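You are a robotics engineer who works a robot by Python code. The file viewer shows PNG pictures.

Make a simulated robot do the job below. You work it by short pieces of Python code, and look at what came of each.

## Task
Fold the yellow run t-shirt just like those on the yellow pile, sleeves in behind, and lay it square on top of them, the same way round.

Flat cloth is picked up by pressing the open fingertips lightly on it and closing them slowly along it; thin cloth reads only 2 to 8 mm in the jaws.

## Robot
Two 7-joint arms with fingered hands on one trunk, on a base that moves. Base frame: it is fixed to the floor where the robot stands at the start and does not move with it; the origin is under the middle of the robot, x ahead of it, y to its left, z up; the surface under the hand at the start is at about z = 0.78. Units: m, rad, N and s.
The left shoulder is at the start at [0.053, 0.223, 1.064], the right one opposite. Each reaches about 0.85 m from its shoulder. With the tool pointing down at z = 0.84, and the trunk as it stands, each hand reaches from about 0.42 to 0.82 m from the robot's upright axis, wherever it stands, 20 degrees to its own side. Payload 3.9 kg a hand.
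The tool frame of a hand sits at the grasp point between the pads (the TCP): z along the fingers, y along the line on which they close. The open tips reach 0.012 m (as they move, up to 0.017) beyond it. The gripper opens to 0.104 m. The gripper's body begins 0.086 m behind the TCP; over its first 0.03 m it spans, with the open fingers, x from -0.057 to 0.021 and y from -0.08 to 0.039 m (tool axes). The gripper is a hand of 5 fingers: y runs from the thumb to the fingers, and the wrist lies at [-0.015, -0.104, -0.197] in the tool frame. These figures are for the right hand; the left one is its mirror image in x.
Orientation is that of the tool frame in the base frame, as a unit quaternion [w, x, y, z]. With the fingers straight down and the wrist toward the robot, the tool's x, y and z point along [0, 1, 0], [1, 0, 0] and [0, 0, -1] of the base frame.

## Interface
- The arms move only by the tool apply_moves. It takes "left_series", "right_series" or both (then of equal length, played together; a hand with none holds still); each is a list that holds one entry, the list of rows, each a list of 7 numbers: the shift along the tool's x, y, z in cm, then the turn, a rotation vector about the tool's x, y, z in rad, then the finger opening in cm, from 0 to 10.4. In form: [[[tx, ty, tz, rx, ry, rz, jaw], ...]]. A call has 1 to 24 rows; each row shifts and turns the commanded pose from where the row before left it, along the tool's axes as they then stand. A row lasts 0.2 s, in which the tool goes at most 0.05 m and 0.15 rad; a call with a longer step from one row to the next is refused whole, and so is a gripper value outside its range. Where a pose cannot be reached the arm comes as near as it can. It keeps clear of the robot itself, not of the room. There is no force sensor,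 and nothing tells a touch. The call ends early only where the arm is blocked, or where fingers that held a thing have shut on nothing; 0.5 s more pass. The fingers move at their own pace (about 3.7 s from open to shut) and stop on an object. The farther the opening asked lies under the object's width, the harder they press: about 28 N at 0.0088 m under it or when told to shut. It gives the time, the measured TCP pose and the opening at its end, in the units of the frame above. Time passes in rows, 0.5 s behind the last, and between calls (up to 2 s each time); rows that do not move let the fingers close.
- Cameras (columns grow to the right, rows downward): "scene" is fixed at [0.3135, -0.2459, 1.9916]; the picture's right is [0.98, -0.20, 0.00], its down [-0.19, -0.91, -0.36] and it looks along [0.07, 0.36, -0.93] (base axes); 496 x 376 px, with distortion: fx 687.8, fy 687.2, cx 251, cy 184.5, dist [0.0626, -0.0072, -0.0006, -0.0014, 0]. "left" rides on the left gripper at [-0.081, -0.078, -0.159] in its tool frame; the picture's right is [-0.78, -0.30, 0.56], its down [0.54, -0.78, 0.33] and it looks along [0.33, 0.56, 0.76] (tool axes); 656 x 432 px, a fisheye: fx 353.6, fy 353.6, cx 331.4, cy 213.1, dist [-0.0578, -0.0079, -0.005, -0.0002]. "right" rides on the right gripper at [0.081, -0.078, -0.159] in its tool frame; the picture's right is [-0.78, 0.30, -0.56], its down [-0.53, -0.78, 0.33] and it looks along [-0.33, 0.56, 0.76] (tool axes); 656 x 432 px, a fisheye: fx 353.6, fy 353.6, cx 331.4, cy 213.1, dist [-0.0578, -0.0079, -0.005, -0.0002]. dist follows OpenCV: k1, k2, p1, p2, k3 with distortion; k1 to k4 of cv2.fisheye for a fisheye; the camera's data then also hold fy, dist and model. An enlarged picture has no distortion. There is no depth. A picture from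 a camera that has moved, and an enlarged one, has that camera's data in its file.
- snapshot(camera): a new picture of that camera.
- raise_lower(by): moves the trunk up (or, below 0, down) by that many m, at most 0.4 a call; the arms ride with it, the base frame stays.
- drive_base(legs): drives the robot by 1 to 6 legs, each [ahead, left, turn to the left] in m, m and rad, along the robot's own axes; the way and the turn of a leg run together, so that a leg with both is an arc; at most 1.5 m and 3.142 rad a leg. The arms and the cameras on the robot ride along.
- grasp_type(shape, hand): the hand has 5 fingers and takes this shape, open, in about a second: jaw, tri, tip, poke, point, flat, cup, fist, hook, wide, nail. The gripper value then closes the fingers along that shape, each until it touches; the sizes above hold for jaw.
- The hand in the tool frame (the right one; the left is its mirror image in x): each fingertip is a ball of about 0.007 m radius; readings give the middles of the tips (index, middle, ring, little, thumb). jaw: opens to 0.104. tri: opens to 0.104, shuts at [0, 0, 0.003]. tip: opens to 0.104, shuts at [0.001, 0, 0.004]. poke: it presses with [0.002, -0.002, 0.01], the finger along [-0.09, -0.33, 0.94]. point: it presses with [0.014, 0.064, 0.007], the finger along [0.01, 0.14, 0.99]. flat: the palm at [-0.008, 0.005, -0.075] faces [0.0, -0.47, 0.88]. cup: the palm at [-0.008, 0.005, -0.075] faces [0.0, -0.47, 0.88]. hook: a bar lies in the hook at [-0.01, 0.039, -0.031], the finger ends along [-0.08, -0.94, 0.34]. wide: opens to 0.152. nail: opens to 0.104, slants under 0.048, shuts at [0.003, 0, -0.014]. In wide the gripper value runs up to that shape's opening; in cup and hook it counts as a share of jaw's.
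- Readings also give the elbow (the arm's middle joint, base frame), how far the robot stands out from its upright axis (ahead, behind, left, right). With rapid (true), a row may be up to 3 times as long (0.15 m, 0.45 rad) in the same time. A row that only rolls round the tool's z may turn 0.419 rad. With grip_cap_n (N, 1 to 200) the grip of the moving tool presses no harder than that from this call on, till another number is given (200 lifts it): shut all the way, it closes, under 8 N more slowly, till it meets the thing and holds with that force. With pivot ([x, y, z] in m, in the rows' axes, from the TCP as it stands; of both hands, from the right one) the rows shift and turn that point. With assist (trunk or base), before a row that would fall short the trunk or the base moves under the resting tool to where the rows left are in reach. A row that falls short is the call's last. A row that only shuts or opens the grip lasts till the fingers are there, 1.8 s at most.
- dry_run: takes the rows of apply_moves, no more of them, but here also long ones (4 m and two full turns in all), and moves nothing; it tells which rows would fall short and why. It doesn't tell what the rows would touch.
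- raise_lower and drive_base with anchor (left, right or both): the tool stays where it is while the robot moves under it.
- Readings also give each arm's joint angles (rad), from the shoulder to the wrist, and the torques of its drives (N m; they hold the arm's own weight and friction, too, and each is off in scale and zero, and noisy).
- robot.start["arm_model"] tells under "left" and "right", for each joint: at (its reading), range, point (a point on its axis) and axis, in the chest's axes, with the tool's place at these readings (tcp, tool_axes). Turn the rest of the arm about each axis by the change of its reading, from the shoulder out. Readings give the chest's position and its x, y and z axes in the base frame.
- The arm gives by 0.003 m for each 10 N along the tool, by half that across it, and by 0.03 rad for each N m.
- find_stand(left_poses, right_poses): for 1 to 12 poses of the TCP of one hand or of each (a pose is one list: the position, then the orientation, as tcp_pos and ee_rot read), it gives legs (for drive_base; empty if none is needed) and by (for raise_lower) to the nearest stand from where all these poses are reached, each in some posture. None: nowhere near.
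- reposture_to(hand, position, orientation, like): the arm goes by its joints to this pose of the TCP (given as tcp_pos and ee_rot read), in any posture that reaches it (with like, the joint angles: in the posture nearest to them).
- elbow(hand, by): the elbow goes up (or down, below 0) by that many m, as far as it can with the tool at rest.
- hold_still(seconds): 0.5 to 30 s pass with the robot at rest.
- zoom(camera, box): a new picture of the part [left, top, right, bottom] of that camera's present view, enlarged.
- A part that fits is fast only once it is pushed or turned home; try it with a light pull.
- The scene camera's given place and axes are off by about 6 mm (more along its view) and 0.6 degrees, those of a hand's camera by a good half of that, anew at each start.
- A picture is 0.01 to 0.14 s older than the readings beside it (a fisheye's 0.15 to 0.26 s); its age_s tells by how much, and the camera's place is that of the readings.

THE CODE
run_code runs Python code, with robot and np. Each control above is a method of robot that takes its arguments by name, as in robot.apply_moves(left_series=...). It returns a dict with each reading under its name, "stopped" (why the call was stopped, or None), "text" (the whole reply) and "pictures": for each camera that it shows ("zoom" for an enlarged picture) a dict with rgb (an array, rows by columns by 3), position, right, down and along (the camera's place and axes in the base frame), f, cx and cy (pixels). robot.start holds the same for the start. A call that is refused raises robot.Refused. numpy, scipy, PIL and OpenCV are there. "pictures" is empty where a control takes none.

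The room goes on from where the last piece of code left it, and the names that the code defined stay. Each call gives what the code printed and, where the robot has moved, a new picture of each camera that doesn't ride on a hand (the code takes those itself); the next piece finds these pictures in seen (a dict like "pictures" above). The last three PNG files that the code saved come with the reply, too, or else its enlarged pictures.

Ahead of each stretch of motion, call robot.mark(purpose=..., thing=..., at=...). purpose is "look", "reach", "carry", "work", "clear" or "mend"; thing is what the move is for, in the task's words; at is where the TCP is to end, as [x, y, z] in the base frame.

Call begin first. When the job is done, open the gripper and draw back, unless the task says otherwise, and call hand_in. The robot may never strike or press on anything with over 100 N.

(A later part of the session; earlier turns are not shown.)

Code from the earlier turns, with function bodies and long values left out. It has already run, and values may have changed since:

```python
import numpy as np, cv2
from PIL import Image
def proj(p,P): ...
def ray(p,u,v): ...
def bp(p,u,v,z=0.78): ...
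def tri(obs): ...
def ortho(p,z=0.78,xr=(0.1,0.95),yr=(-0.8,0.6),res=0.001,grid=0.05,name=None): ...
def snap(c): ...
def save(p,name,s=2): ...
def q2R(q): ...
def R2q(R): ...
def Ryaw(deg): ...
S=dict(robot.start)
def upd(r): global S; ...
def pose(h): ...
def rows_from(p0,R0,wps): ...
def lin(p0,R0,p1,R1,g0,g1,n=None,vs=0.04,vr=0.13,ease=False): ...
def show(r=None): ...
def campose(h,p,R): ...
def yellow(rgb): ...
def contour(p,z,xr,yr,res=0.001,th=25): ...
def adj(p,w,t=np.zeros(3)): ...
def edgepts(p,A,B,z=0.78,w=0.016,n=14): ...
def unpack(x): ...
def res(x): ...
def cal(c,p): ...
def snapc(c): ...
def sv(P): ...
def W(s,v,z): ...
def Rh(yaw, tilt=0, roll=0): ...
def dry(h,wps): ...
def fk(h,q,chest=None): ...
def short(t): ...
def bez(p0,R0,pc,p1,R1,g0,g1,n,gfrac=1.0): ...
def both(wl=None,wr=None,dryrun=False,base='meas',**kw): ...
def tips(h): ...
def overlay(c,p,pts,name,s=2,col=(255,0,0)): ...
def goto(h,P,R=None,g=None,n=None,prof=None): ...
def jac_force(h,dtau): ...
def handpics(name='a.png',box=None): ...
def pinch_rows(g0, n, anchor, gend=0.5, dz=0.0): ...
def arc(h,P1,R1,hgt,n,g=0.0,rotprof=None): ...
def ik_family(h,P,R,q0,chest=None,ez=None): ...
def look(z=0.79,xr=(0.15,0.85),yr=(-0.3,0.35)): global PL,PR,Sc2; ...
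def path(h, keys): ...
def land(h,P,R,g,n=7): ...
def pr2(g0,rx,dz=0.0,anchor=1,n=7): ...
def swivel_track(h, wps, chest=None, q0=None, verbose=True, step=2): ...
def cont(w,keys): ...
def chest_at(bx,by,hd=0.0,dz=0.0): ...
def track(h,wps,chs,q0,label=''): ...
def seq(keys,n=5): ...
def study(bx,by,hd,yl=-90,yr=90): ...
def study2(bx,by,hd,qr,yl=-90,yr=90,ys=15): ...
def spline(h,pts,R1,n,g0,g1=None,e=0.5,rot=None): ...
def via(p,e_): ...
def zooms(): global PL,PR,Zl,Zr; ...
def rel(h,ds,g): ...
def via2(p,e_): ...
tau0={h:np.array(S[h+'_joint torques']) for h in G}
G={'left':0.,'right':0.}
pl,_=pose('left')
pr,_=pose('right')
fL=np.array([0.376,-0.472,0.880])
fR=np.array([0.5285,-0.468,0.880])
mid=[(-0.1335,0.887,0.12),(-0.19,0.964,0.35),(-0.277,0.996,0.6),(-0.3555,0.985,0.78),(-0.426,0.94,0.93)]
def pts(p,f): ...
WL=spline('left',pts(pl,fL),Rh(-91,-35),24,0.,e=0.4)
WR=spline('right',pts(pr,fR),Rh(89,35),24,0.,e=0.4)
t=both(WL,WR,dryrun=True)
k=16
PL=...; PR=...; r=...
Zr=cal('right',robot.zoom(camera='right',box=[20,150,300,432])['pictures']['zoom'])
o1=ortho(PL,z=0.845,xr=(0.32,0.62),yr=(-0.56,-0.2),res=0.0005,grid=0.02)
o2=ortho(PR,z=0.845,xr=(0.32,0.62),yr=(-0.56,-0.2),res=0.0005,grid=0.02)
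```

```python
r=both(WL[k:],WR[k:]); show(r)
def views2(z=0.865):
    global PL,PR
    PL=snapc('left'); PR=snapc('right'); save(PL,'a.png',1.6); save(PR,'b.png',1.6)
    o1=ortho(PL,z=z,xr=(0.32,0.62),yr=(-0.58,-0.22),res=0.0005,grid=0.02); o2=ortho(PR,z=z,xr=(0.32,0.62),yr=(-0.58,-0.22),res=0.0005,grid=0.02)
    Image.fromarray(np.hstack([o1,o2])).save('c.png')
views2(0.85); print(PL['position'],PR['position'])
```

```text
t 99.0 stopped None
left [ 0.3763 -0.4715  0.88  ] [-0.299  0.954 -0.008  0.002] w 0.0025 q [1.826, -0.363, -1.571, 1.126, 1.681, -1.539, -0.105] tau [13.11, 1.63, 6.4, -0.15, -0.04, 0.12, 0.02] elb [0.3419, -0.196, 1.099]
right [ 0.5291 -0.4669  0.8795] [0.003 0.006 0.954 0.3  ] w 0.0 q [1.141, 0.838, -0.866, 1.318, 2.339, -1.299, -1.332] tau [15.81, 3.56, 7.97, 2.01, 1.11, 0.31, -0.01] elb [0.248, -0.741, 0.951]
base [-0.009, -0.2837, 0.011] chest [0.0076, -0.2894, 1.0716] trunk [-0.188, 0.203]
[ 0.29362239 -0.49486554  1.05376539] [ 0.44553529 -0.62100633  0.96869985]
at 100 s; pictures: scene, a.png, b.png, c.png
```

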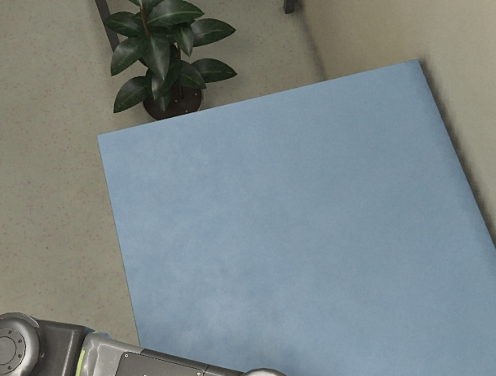

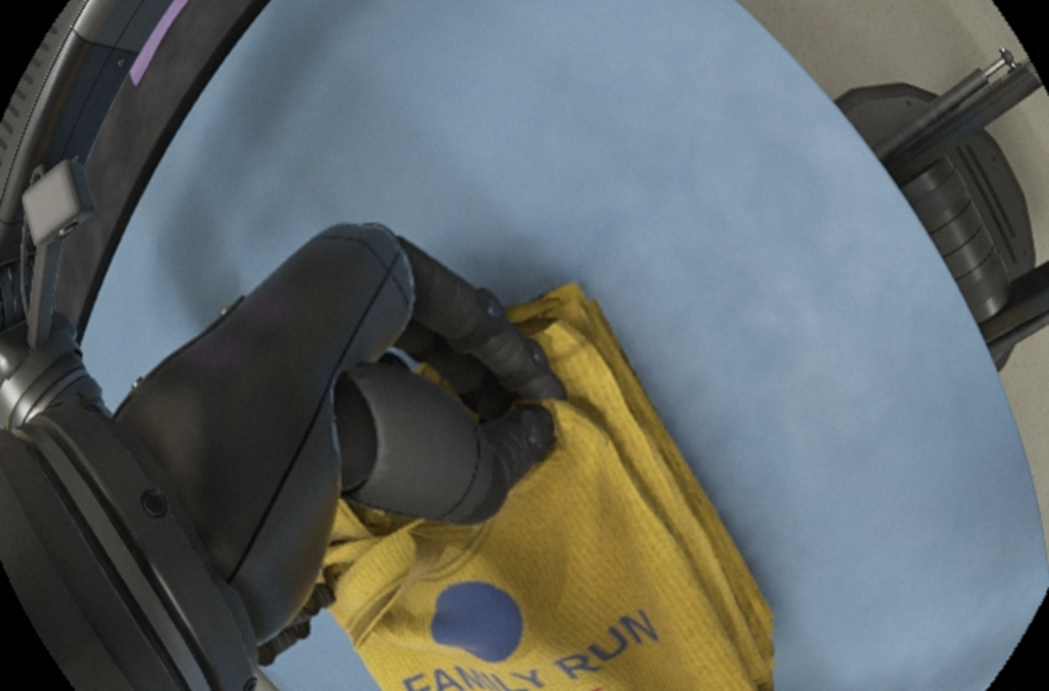

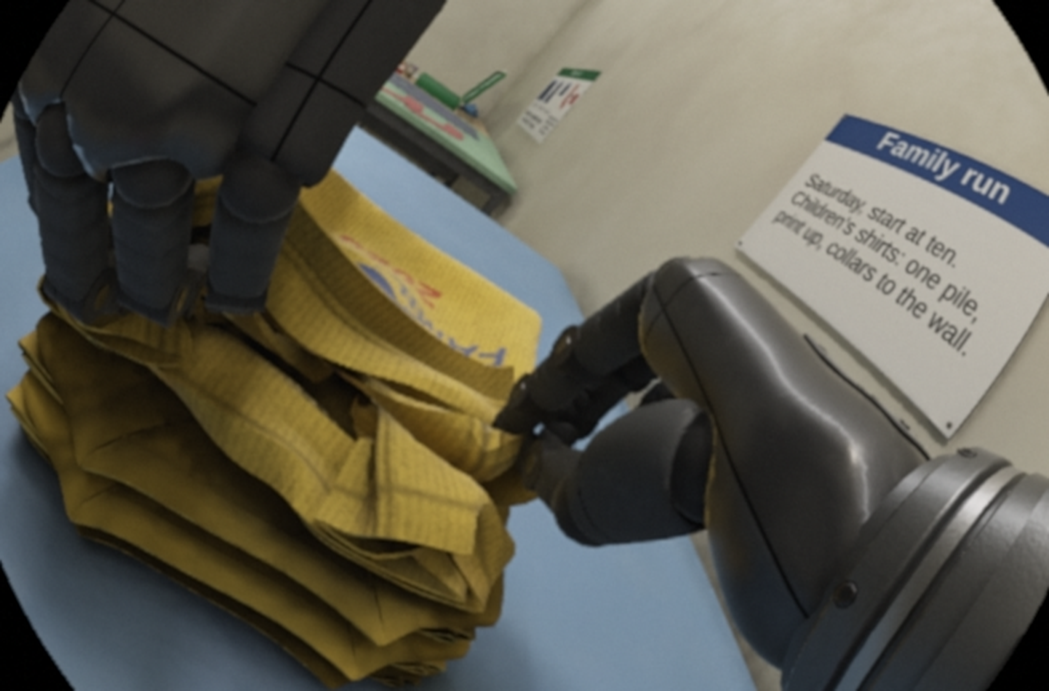

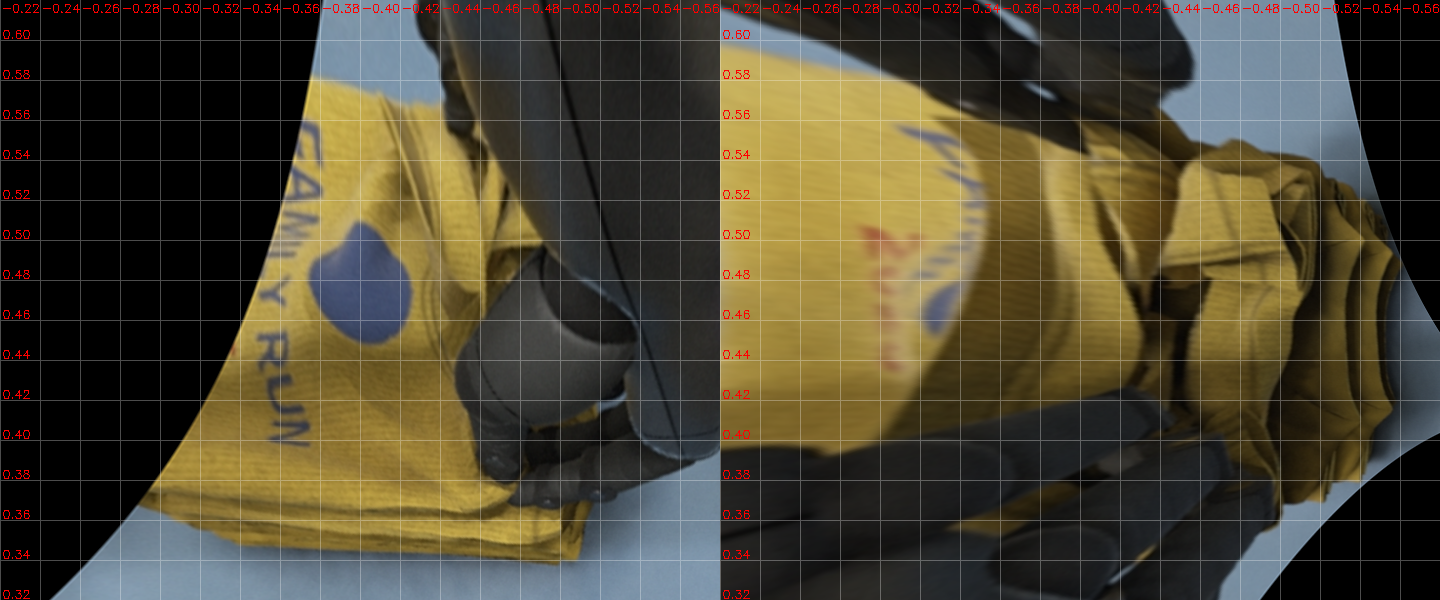

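```python
a=np.array([0.373,-0.480,0.877]); b=np.array([0.5258,-0.476,0.877])
wl=goto('left',a,Rh(-91,-29),n=2); wr=goto('right',b,Rh(89,31),n=2)
for g in (0.8,1.4,2.0):
    wl.append((a,Rh(-91,-29),g)); wr.append((b,Rh(89,31),g))
wl=cont(wl,[(a+[0.003,-0.020,0.001],Rh(-91,-10),2.6,3),(a+[0.008,-0.062,0.001],Rh(-91,3),2.6,3),(a+[0.008,-0.078,0.04],Rh(-91,5),2.6,2)])
wr=cont(wr,[(b+[0,-0.022,0.001],Rh(89,13),2.6,3),(b+[0,-0.066,0.001],Rh(89,0),2.6,3),(b+[0,-0.082,0.04],Rh(89,0),2.6,2)])
t=both(wl,wr,dryrun=True); print(short(t))
swivel_track('left',wl,step=3); swivel_track('right',wr,step=3)
if t.startswith('every'):
    robot.mark(purpose='clear',thing='collar of the yellow run t-shirt on the yellow pile',at=[float(x) for x in wl[-1][0]])
    r=both(wl,wr); show(r); G={'left':2.6,'right':2.6}
    views2(0.86); print(PL['position'],PR['position'])
```

```text
every row is in reach
left 2 [ 1.8  -0.31 -1.55  1.2   1.66 -1.45 -0.08] elb [ 0.349 -0.184  1.092] wr [ 0.388 -0.484  1.1  ] margin 0.09 j 2
left 5 [ 1.77 -0.25 -1.52  1.28  1.63 -1.37 -0.06] elb [ 0.356 -0.166  1.085] wr [ 0.389 -0.467  1.1  ] margin 0.15 j 2
left 8 [ 1.68 -0.14 -1.47  1.41  1.54 -1.12 -0.05] elb [ 0.365 -0.129  1.056] wr [ 0.394 -0.43   1.085] margin 0.26 j 2
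left 11 [ 1.64 -0.15 -1.42  1.39  1.51 -1.   -0.08] elb [ 0.364 -0.134  1.045] wr [ 0.398 -0.432  1.087] margin 0.25 j 2
left 12 [ 1.66 -0.17 -1.39  1.37  1.53 -1.01 -0.08] elb [ 0.363 -0.14   1.053] wr [ 0.398 -0.437  1.104] margin 0.23 j 2
right 2 [ 1.17  0.86 -0.89  1.33  2.29 -1.31 -1.3 ] elb [ 0.248 -0.748  0.957] wr [ 0.537 -0.667  0.992] margin 0.57 j 5
right 5 [ 1.22  0.87 -0.93  1.36  2.21 -1.32 -1.24] elb [ 0.251 -0.751  0.969] wr [ 0.538 -0.662  1.012] margin 0.65 j 5
right 8 [ 1.37  0.88 -1.03  1.39  2.01 -1.42 -1.1 ] elb [ 0.261 -0.752  0.999] wr [ 0.538 -0.646  1.057] margin 0.59 j 6
right 11 [ 1.47  0.89 -1.07  1.37  1.93 -1.53 -1.07] elb [ 0.263 -0.755  1.02 ] wr [ 0.539 -0.655  1.095] margin 0.47 j 6
right 12 [ 1.51  0.9  -1.06  1.35  1.94 -1.58 -1.07] elb [ 0.264 -0.756  1.029] wr [ 0.539 -0.663  1.114] margin 0.43 j 6
t 103.5 stopped None
left [ 0.381  -0.559   0.9172] [ 0.04   0.999 -0.01   0.001] w 0.0259 q [1.773, -0.169, -1.499, 1.363, 1.656, -0.915, -0.075] tau [13.78, 0.94, 7.81, 0.06, -0.07, 0.87, 0.02] elb [0.363, -0.136, 1.085]
right [ 0.5258 -0.5589  0.9171] [-0.001  0.01   1.     0.003] w 0.0263 q [1.518, 0.909, -1.082, 1.358, 1.96, -1.567, -1.066] tau [16.07, 0.38, 7.74, 0.52, 0.75, 0.3, -0.03] elb [0.261, -0.756, 1.033]
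base [-0.009, -0.2837, 0.011] chest [0.0078, -0.2894, 1.0713] trunk [-0.188, 0.203]
[ 0.30060736 -0.46582605  1.06680993] [ 0.44257443 -0.6343894   1.07878277]
at 104 s; pictures: scene, a.png, b.png, c.png
```

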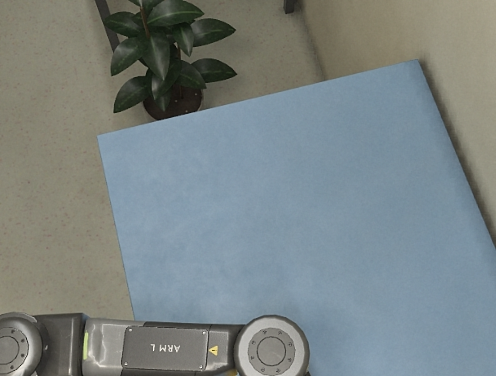

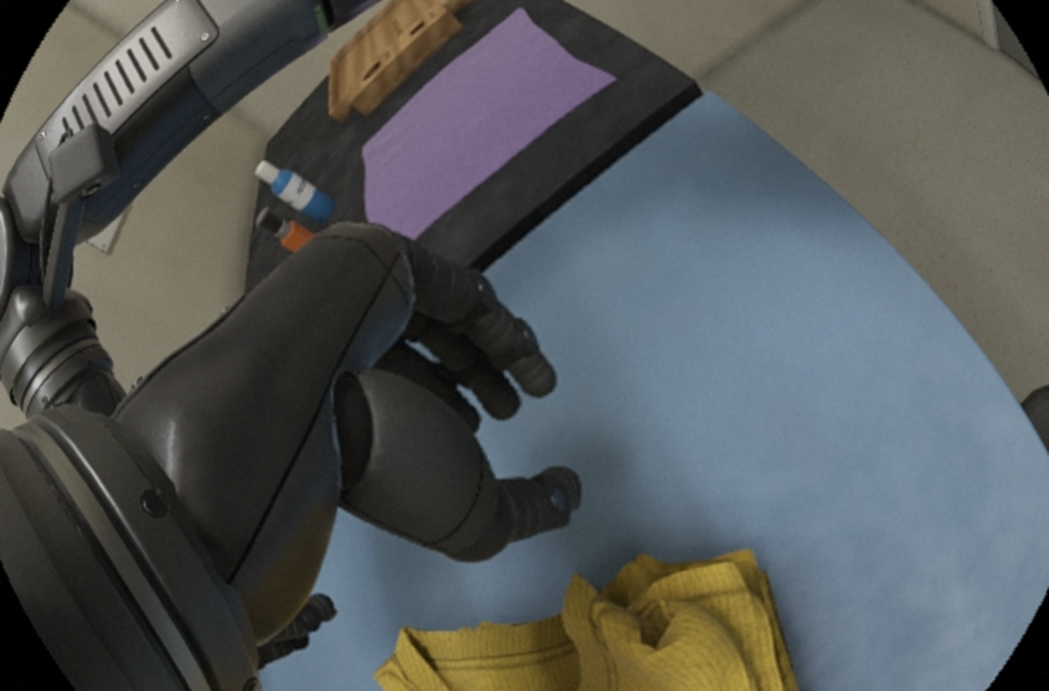

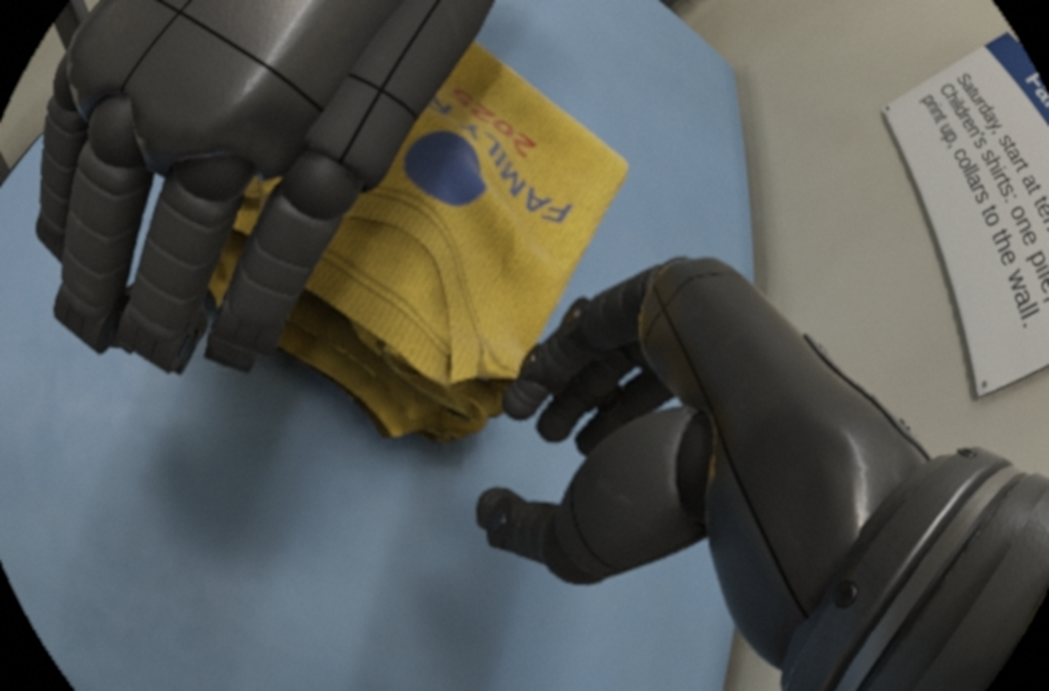

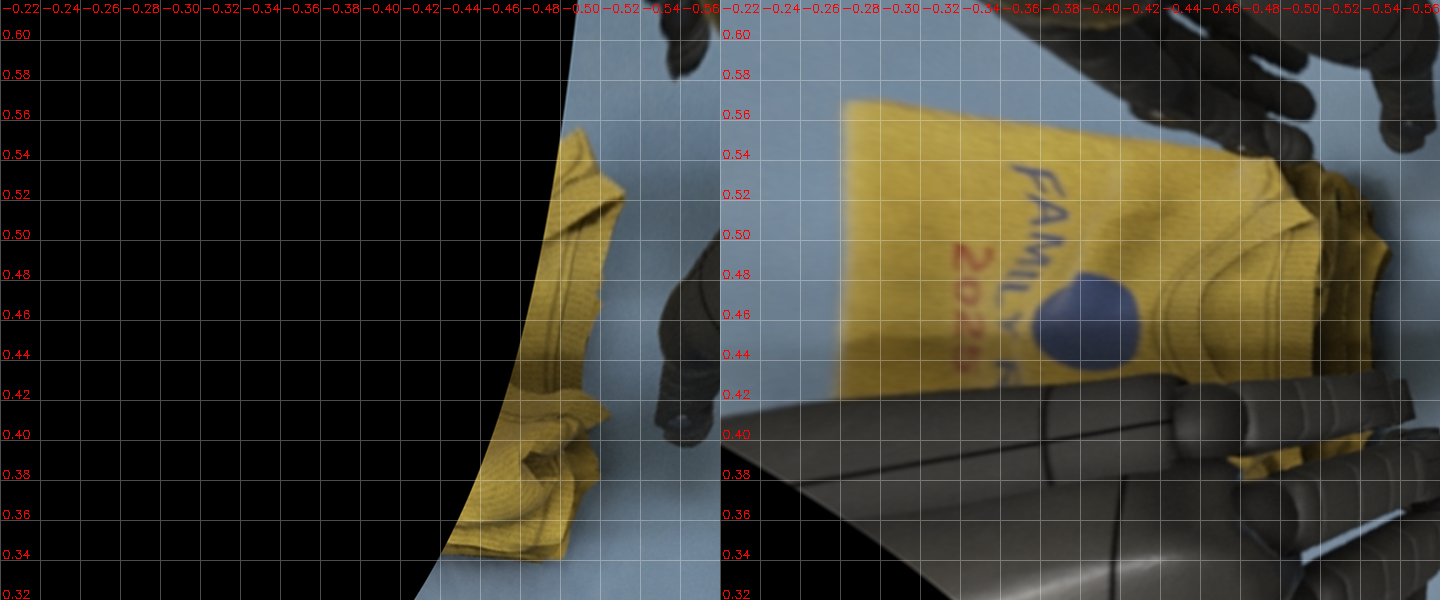

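```python
Zl=cal('left',robot.zoom(camera='left',box=[340,310,520,432])['pictures']['zoom']); save(Zl,'a.png',1.5)
Zr=cal('right',robot.zoom(camera='right',box=[130,10,410,290])['pictures']['zoom']); save(Zr,'b.png',1.5)
```

```text
at 104 s; pictures: a.png, b.png
```

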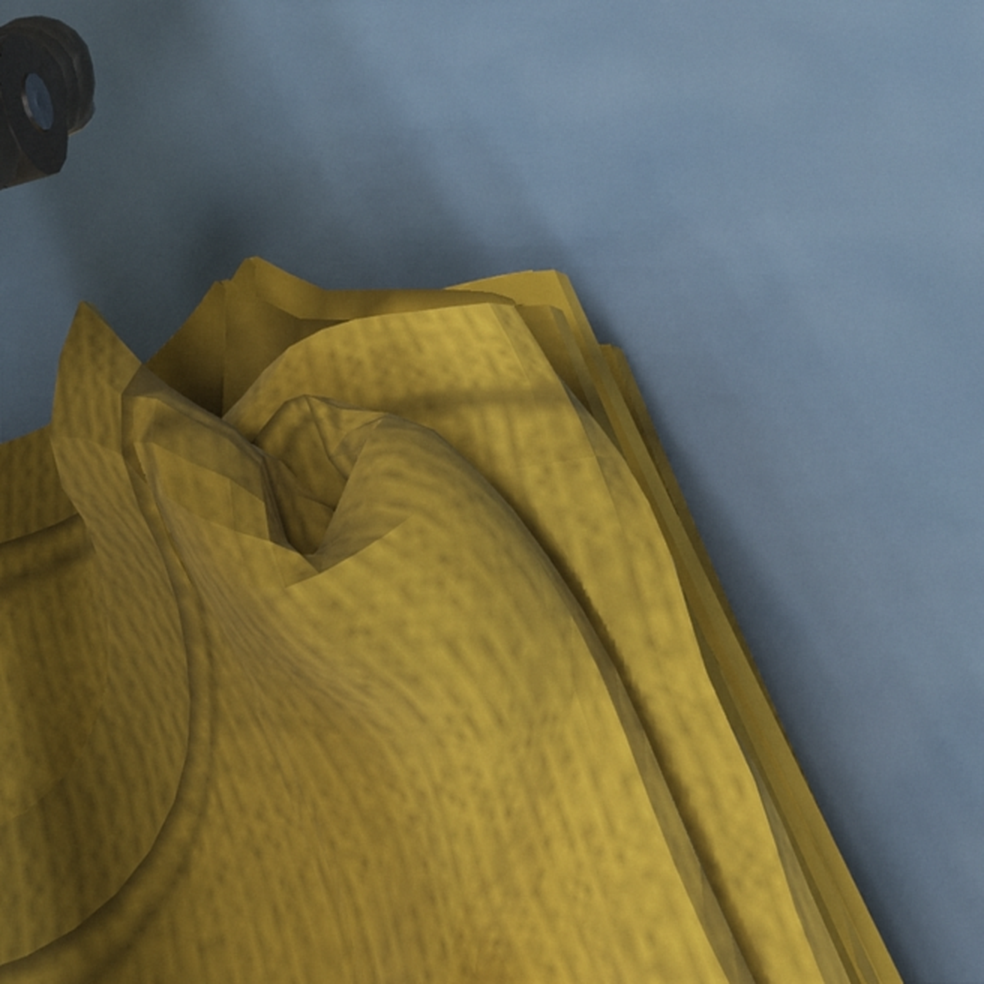

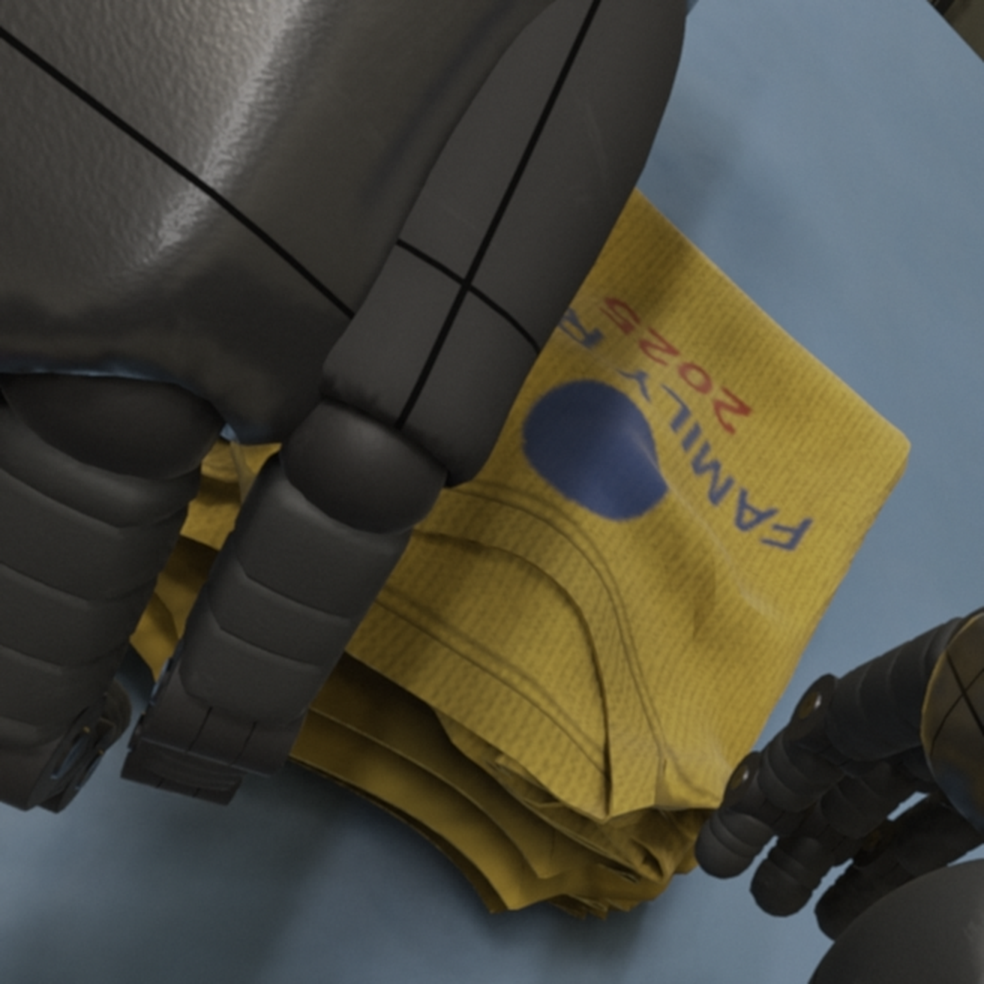

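```python
tL=np.array([0.37,-0.22,0.96])
wl=spline('left',[[0.375,-0.42,0.965],tL],Rh(-80,3),10,2.6,5.0)
print(np.round(proj(campose('left',tL,Rh(-80,3)),np.array([[0.56,-0.28,0.86],[0.55,-0.53,0.86],[0.35,-0.51,0.86],[0.36,-0.28,0.86]]))))
t=both(wl,None,dryrun=True); print(short(t))
if t.startswith('every'):
    robot.mark(purpose='clear',thing='yellow pile',at=[float(x) for x in tL])
    r=both(wl,None); show(r); G['left']=5.0
    views2(0.865); print(PL['position'],PR['position'])
```

```text
[[240. 300.]
 [246. 136.]
 [362.  70.]
 [402. 236.]]
every row is in reach
t 106.6 stopped None
left [ 0.3683 -0.2189  0.9587] [0.028 0.996 0.089 0.001] w 0.0486 q [1.798, 0.88, -1.354, 2.168, 1.838, -1.072, -0.098] tau [11.78, -0.72, 6.7, -0.83, -0.05, 0.83, 0.05] elb [0.265, 0.178, 1.087]
right [ 0.5254 -0.5582  0.9169] [-0.001  0.01   1.     0.003] w 0.0263 q [1.518, 0.913, -1.08, 1.358, 1.962, -1.569, -1.07] tau [16.05, 1.27, 8.26, 1.02, 0.74, 0.34, -0.03] elb [0.261, -0.756, 1.032]
base [-0.009, -0.2837, 0.011] chest [0.0079, -0.2875, 1.0704] trunk [-0.188, 0.203]
[ 0.27268581 -0.14732035  1.11102915] [ 0.44287602 -0.63408854  1.07858246]
at 107 s; pictures: scene, a.png, b.png, c.png
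```

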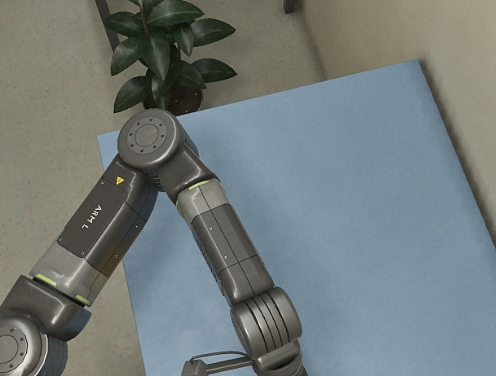

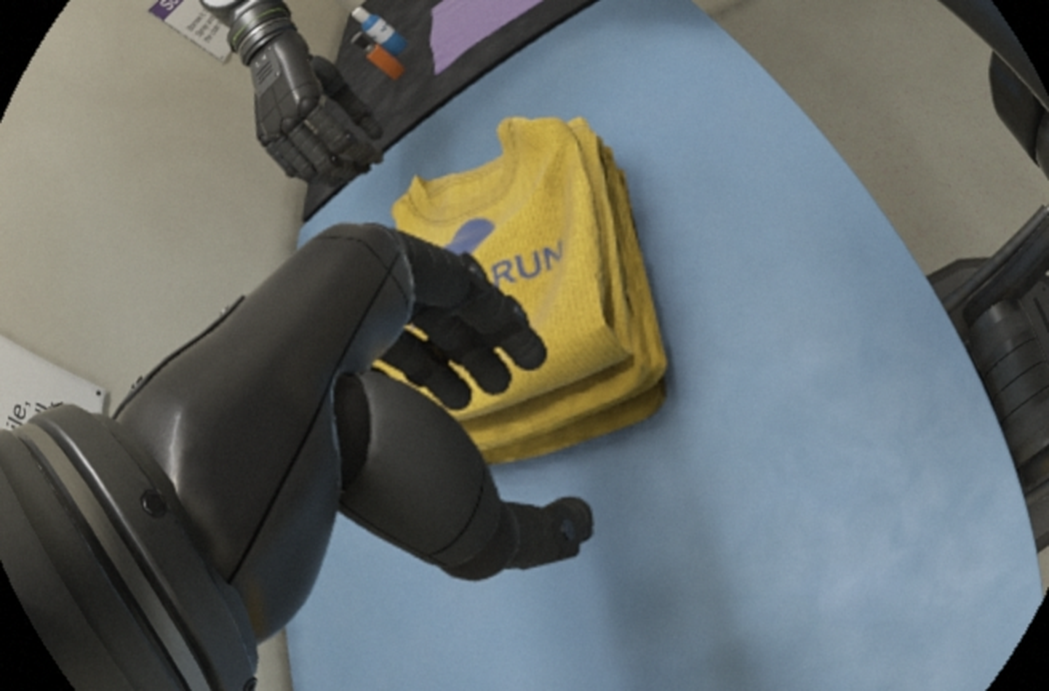

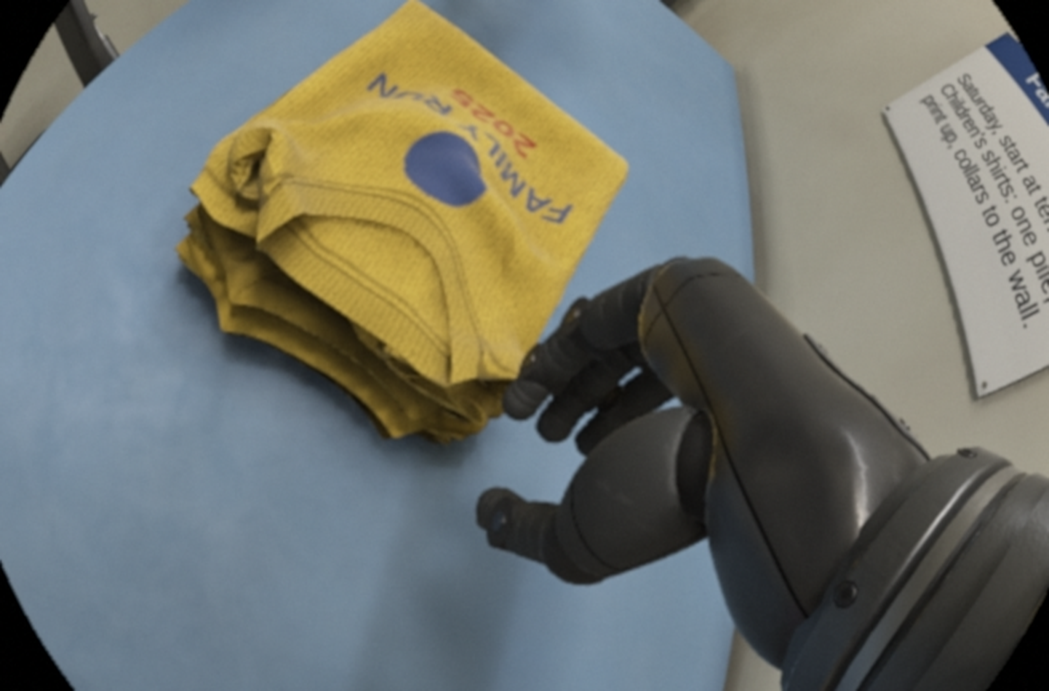

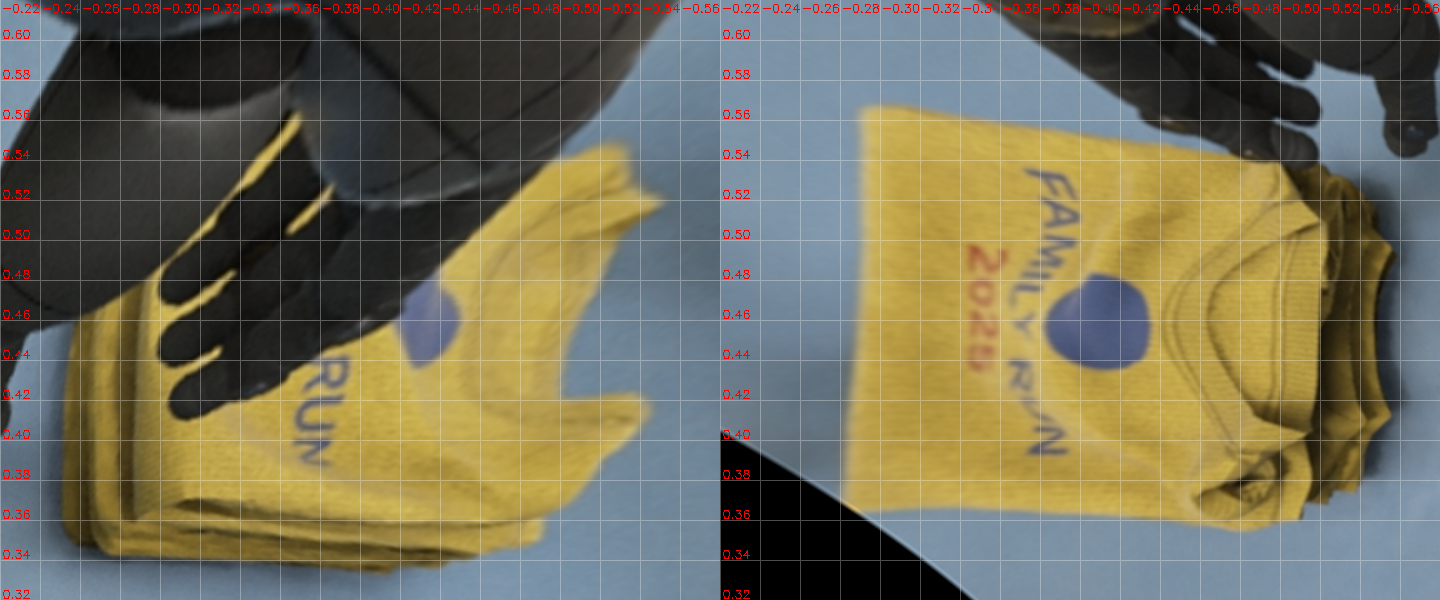

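```python
Zl=cal('left',robot.zoom(camera='left',box=[220,60,450,300])['pictures']['zoom']); save(Zl,'a.png',1.6)
Zr=cal('right',robot.zoom(camera='right',box=[100,0,400,300])['pictures']['zoom']); save(Zr,'b.png',1.6)
print(Zl['rgb'].shape,Zr['rgb'].shape)
```

```text
(656, 656, 3) (656, 656, 3)
at 107 s; pictures: a.png, b.png
```

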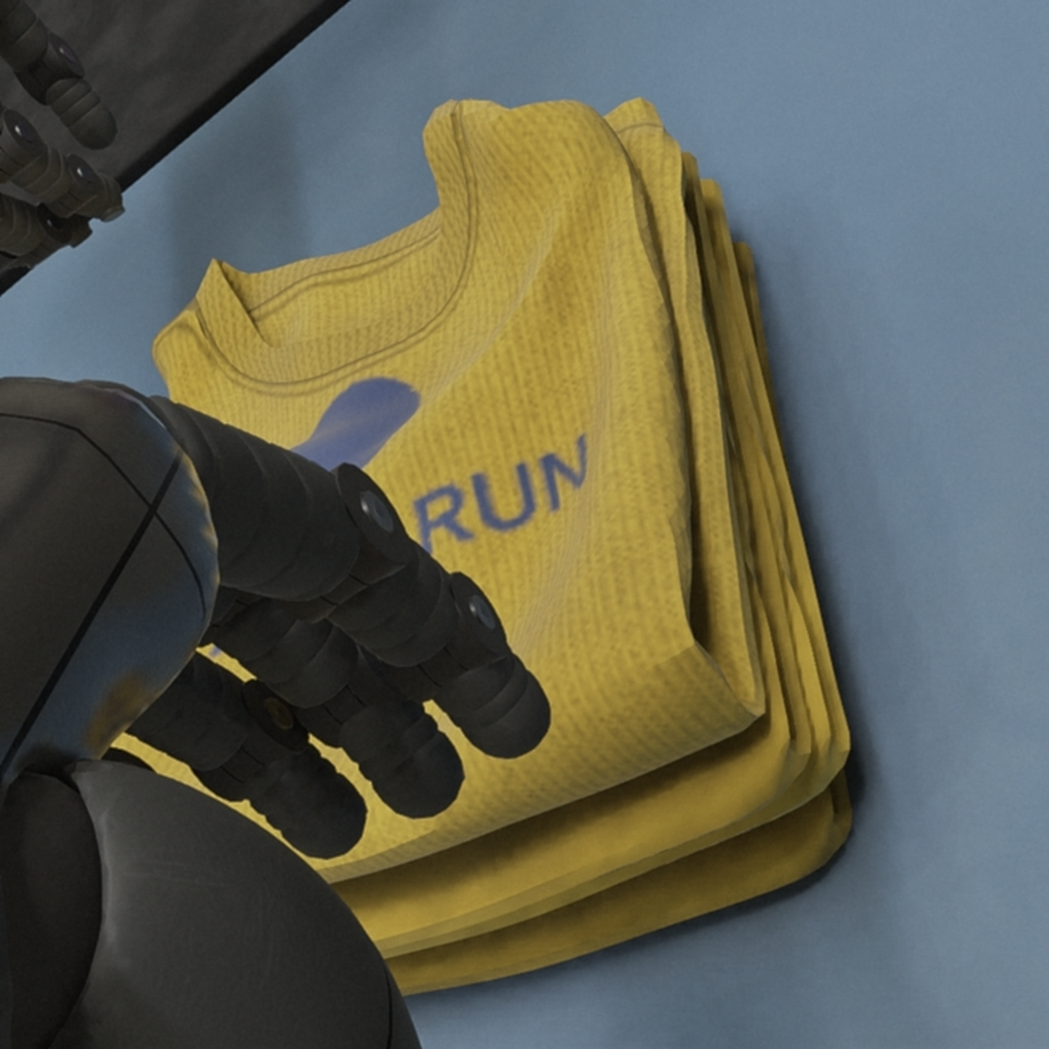

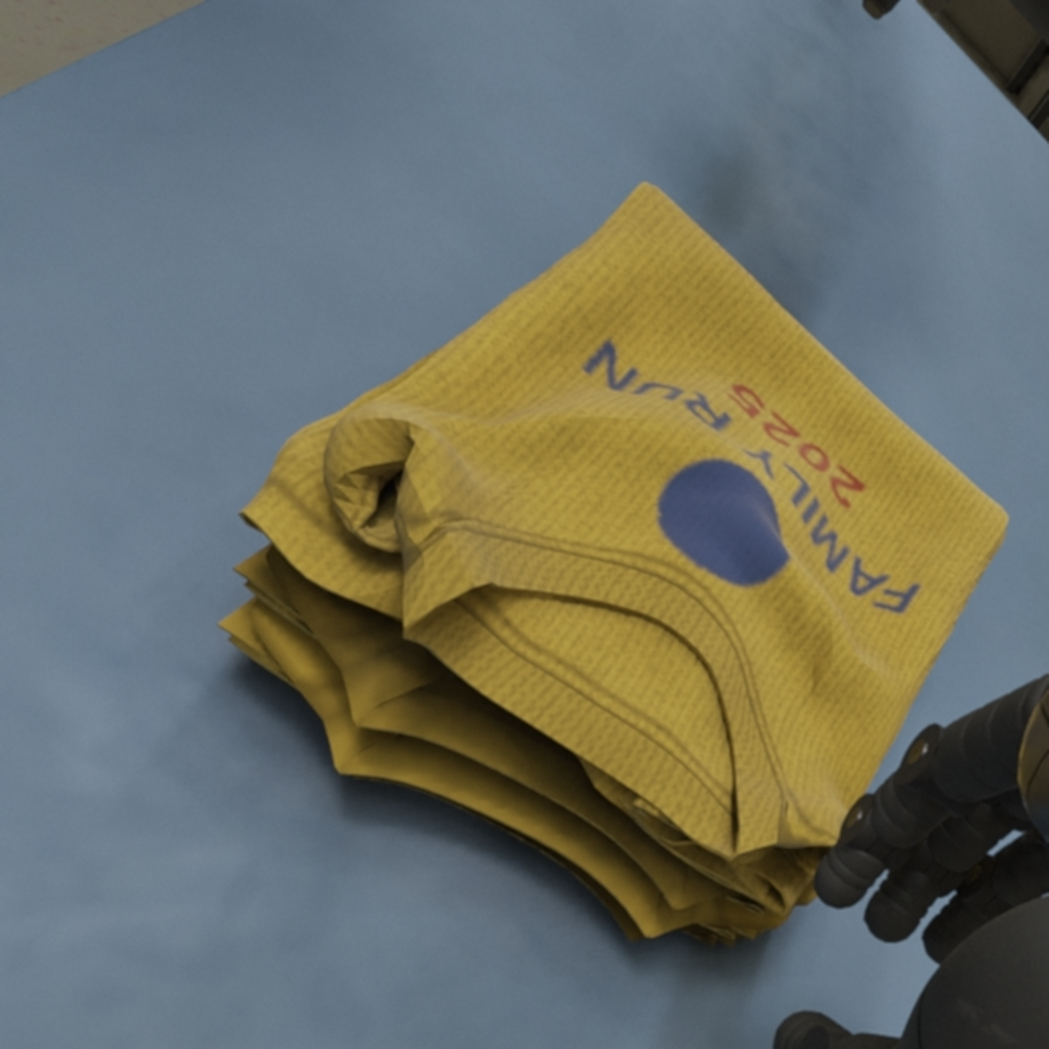

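```python
def t2(l,r_):
    X,e=tri([(Zl,l[0]/1.6,l[1]/1.6),(Zr,r_[0]/1.6,r_[1]/1.6)]); return np.round(X,3),np.round(e,4)
F={'far collar tip':((214,260),(738,856)),'near collar tip':((446,102),(408,637)),'far shoulder':((153,350),(838,845)),'near collar base':((460,110),(425,545)),
'hem near corner':((640,98),(243,514)),'N top right':((583,436),(586,372)),'N bottom right':((583,482),(610,342)),'R top left':((417,500),(722,430)),'disc near edge':((418,400),(660,505)),'near fold corner':((745,690),(647,183)),'pucker top':((570,101),(385,420)),'front neck':((345,335),(680,615))}
for k_,v in F.items(): print(k_,*t2(*v))
for nm,uv in {'pile top near shoulder':(234,568),'pile top near tip':(357,725),'pile top far tip':(675,908),'far fold corner':(1008,517)}.items():
    print(nm,[np.round(bp(Zr,uv[0]/1.6,uv[1]/1.6,z),3).tolist() for z in (0.825,0.835,0.86)])
```

```text
far collar tip [ 0.506 -0.528  0.877] [0.0013 0.0013]
near collar tip [ 0.407 -0.522  0.877] [0.0016 0.0016]
far shoulder [ 0.535 -0.506  0.876] [0.0005 0.0005]
near collar base [ 0.398 -0.502  0.885] [0.0014 0.0014]
hem near corner [ 0.355 -0.503  0.853] [0.0017 0.0017]
N top right [ 0.392 -0.388  0.859] [0.0022 0.0022]
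N bottom right [ 0.393 -0.372  0.862] [0.0016 0.0016]
R top left [ 0.438 -0.385  0.873] [0.003 0.003]
disc near edge [ 0.437 -0.425  0.866] [0.0015 0.0015]
near fold corner [ 0.364 -0.292  0.868] [0.004 0.004]
pucker top [ 0.368 -0.476  0.883] [0.0052 0.0052]
front neck [ 0.459 -0.463  0.871] [0.0024 0.0024]
pile top near shoulder [[0.354, -0.503, 0.825], [0.358, -0.508, 0.835], [0.366, -0.521, 0.86]]
pile top near tip [[0.404, -0.526, 0.825], [0.405, -0.53, 0.835], [0.409, -0.541, 0.86]]
pile top far tip [[0.511, -0.528, 0.825], [0.508, -0.532, 0.835], [0.501, -0.543, 0.86]]
far fold corner [[0.591, -0.23, 0.825], [0.585, -0.246, 0.835], [0.57, -0.285, 0.86]]
at 107 s; pictures: none, as the robot has not moved
```

```python
yaw=38
ydir=np.array([np.cos(np.radians(yaw)),np.sin(np.radians(yaw)),0])
th=np.array([0.381,-0.489,0]); tR=th+0.012*ydir+[0,0,0.912]
pr,Rr=pose('right')
wr=bez(pr,Rr,[0.44,-0.51,0.93],tR,Rh(yaw,1),2.6,1.0,9,0.5)
wr=[(a,b,g) for (a,b,_),g in zip(wr,[2.2,1.8,1.4]+[1.0]*6)]
test=wr+[(tR-[0,0,0.055],Rh(yaw,1),1.0),(tR-[0,0,0.055]-0.015*ydir,Rh(yaw,1),4.0)]
t=both(None,test,dryrun=True); print(short(t)); swivel_track('right',test,step=3)
if t.startswith('every'):
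    robot.mark(purpose='mend',thing='puckered near shoulder of the yellow run t-shirt',at=[float(x) for x in tR])
    Zr_old=Zr
    r=both(None,wr); show(r); G['right']=1.0
    Zr=cal('right',robot.zoom(camera='right',box=[170,220,370,420])['pictures']['zoom'])
    T=tips('right'); print(np.round(T,4).tolist())
    D=np.vstack([np.c_[T[[0,1,4],:2],np.full(3,z)] for z in (0.877,)])
    Image.fromarray(overlay('right',Zr,D,None)).save('a.png')
    PR=snapc('right'); save(PR,'b.png',1.6)
```

```text
every row is in reach
right 2 [ 1.48  1.07 -1.08  1.69  1.9  -1.35 -0.69] elb [ 0.22  -0.788  1.032] wr [ 0.472 -0.642  1.118] margin 0.65 j 6
right 5 [ 1.46  1.22 -1.09  2.12  1.64 -1.16 -0.04] elb [ 0.175 -0.812  1.041] wr [ 0.376 -0.598  1.116] margin 0.39 j 4
right 8 [ 1.46  1.26 -1.11  2.37  1.38 -1.18  0.48] elb [ 0.166 -0.816  1.043] wr [ 0.315 -0.56   1.107] margin 0.14 j 4
right 10 [ 1.32  1.33 -1.19  2.41  1.22 -1.03  0.48] elb [ 0.14  -0.824  1.034] wr [ 0.303 -0.569  1.052] margin 0.1 j 4
t 108.7 stopped None
left [ 0.3682 -0.2189  0.9587] [0.028 0.996 0.089 0.   ] w 0.0486 q [1.798, 0.878, -1.354, 2.162, 1.838, -1.072, -0.099] tau [11.62, -0.21, 6.71, -0.85, 0.02, 0.84, 0.0] elb [0.265, 0.178, 1.087]
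right [ 0.3899 -0.4813  0.9116] [0.007 0.439 0.898 0.006] w 0.0115 q [1.447, 1.257, -1.091, 2.377, 1.372, -1.19, 0.48] tau [8.26, 0.81, 7.17, -1.17, -0.33, 0.56, -0.08] elb [0.165, -0.815, 1.042]
base [-0.009, -0.2837, 0.011] chest [0.0068, -0.2872, 1.0704] trunk [-0.188, 0.203]
[[0.396, -0.4694, 0.9085], [0.4058, -0.482, 0.9087], [0.4171, -0.4952, 0.9107], [0.4278, -0.5061, 0.9239], [0.3796, -0.4893, 0.9087]]
at 109 s; pictures: scene, a.png, b.png
```

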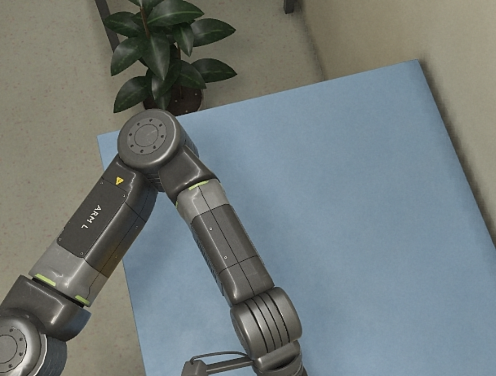

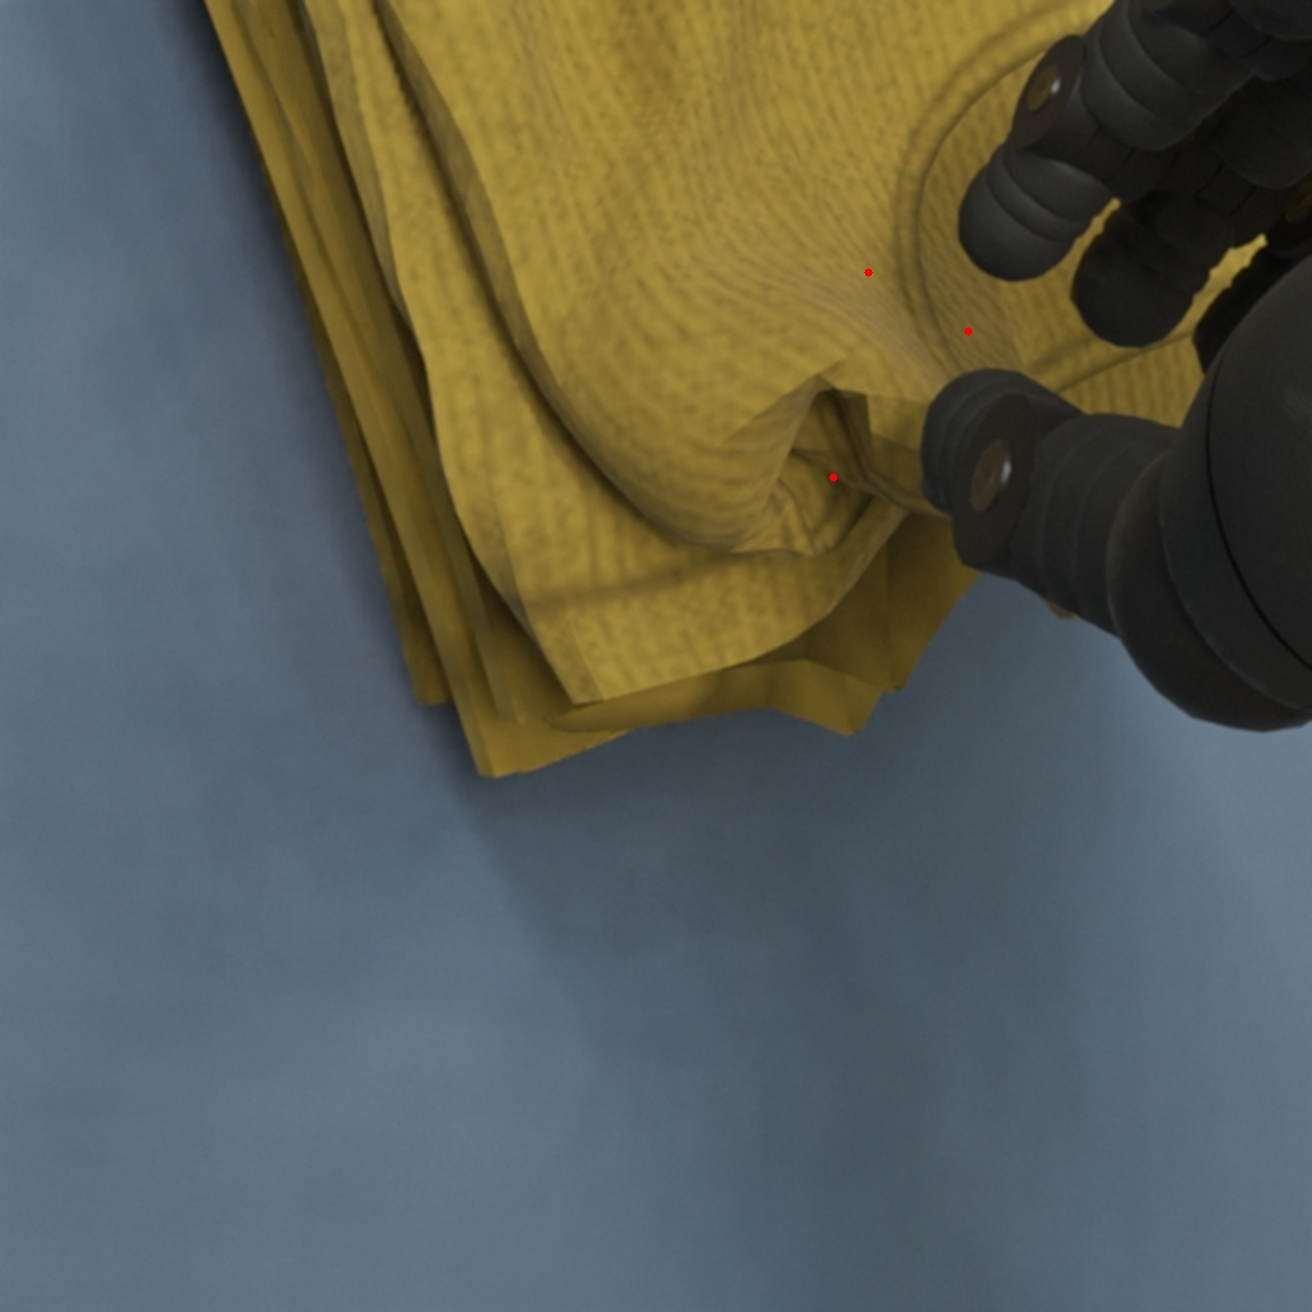

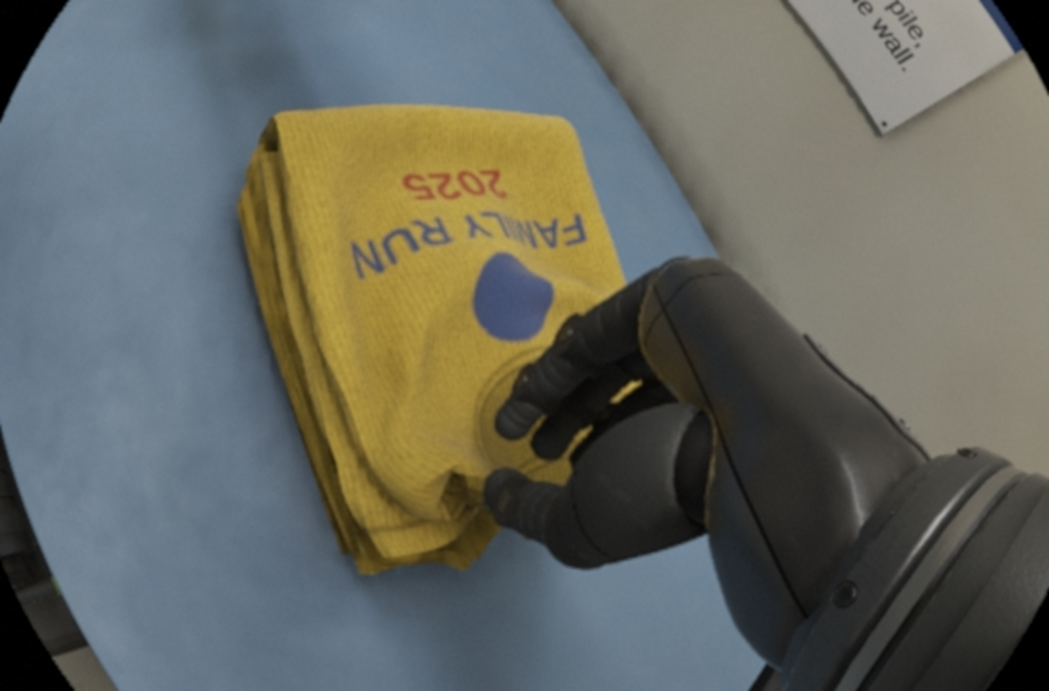

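```python
pr,Rr=pose('right'); tau0['right']=np.array(S['right_joint torques'])
tR=np.array([pr[0],pr[1]+0.001,0.861])
r=both(None,goto('right',tR,prof=[0.3,0.58,0.78,0.9,1.0])); show(r)
print(np.round(tips('right'),4).tolist(),jac_force('right',np.array(S['right_joint torques'])-tau0['right'])[1])
Zr=cal('right',robot.zoom(camera='right',box=[170,180,410,420])['pictures']['zoom']); save(Zr,'a.png',1.4)
Zl=cal('left',robot.zoom(camera='left',box=[270,50,420,200])['pictures']['zoom']); save(Zl,'b.png',1.2)
```

```text
t 110.2 stopped None
left [ 0.368  -0.219   0.9588] [0.028 0.996 0.089 0.001] w 0.0486 q [1.796, 0.878, -1.356, 2.162, 1.836, -1.07, -0.099] tau [11.14, -0.22, 6.57, -0.92, 0.03, 0.84, 0.0] elb [0.265, 0.178, 1.087]
right [ 0.3906 -0.4806  0.8627] [0.007 0.438 0.899 0.006] w 0.0108 q [1.351, 1.271, -1.194, 2.384, 1.21, -1.07, 0.496] tau [7.1, 2.14, 5.81, 0.42, 0.01, 0.42, -0.01] elb [0.158, -0.816, 1.032]
base [-0.009, -0.2837, 0.011] chest [0.0062, -0.2873, 1.0712] trunk [-0.188, 0.203]
[[0.3962, -0.469, 0.8586], [0.4068, -0.4816, 0.8593], [0.4179, -0.4945, 0.8618], [0.4286, -0.5053, 0.875], [0.3803, -0.4887, 0.8598]] [ 6.13128334  2.79883252 -0.38766519]
at 111 s; pictures: scene, a.png, b.png
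```

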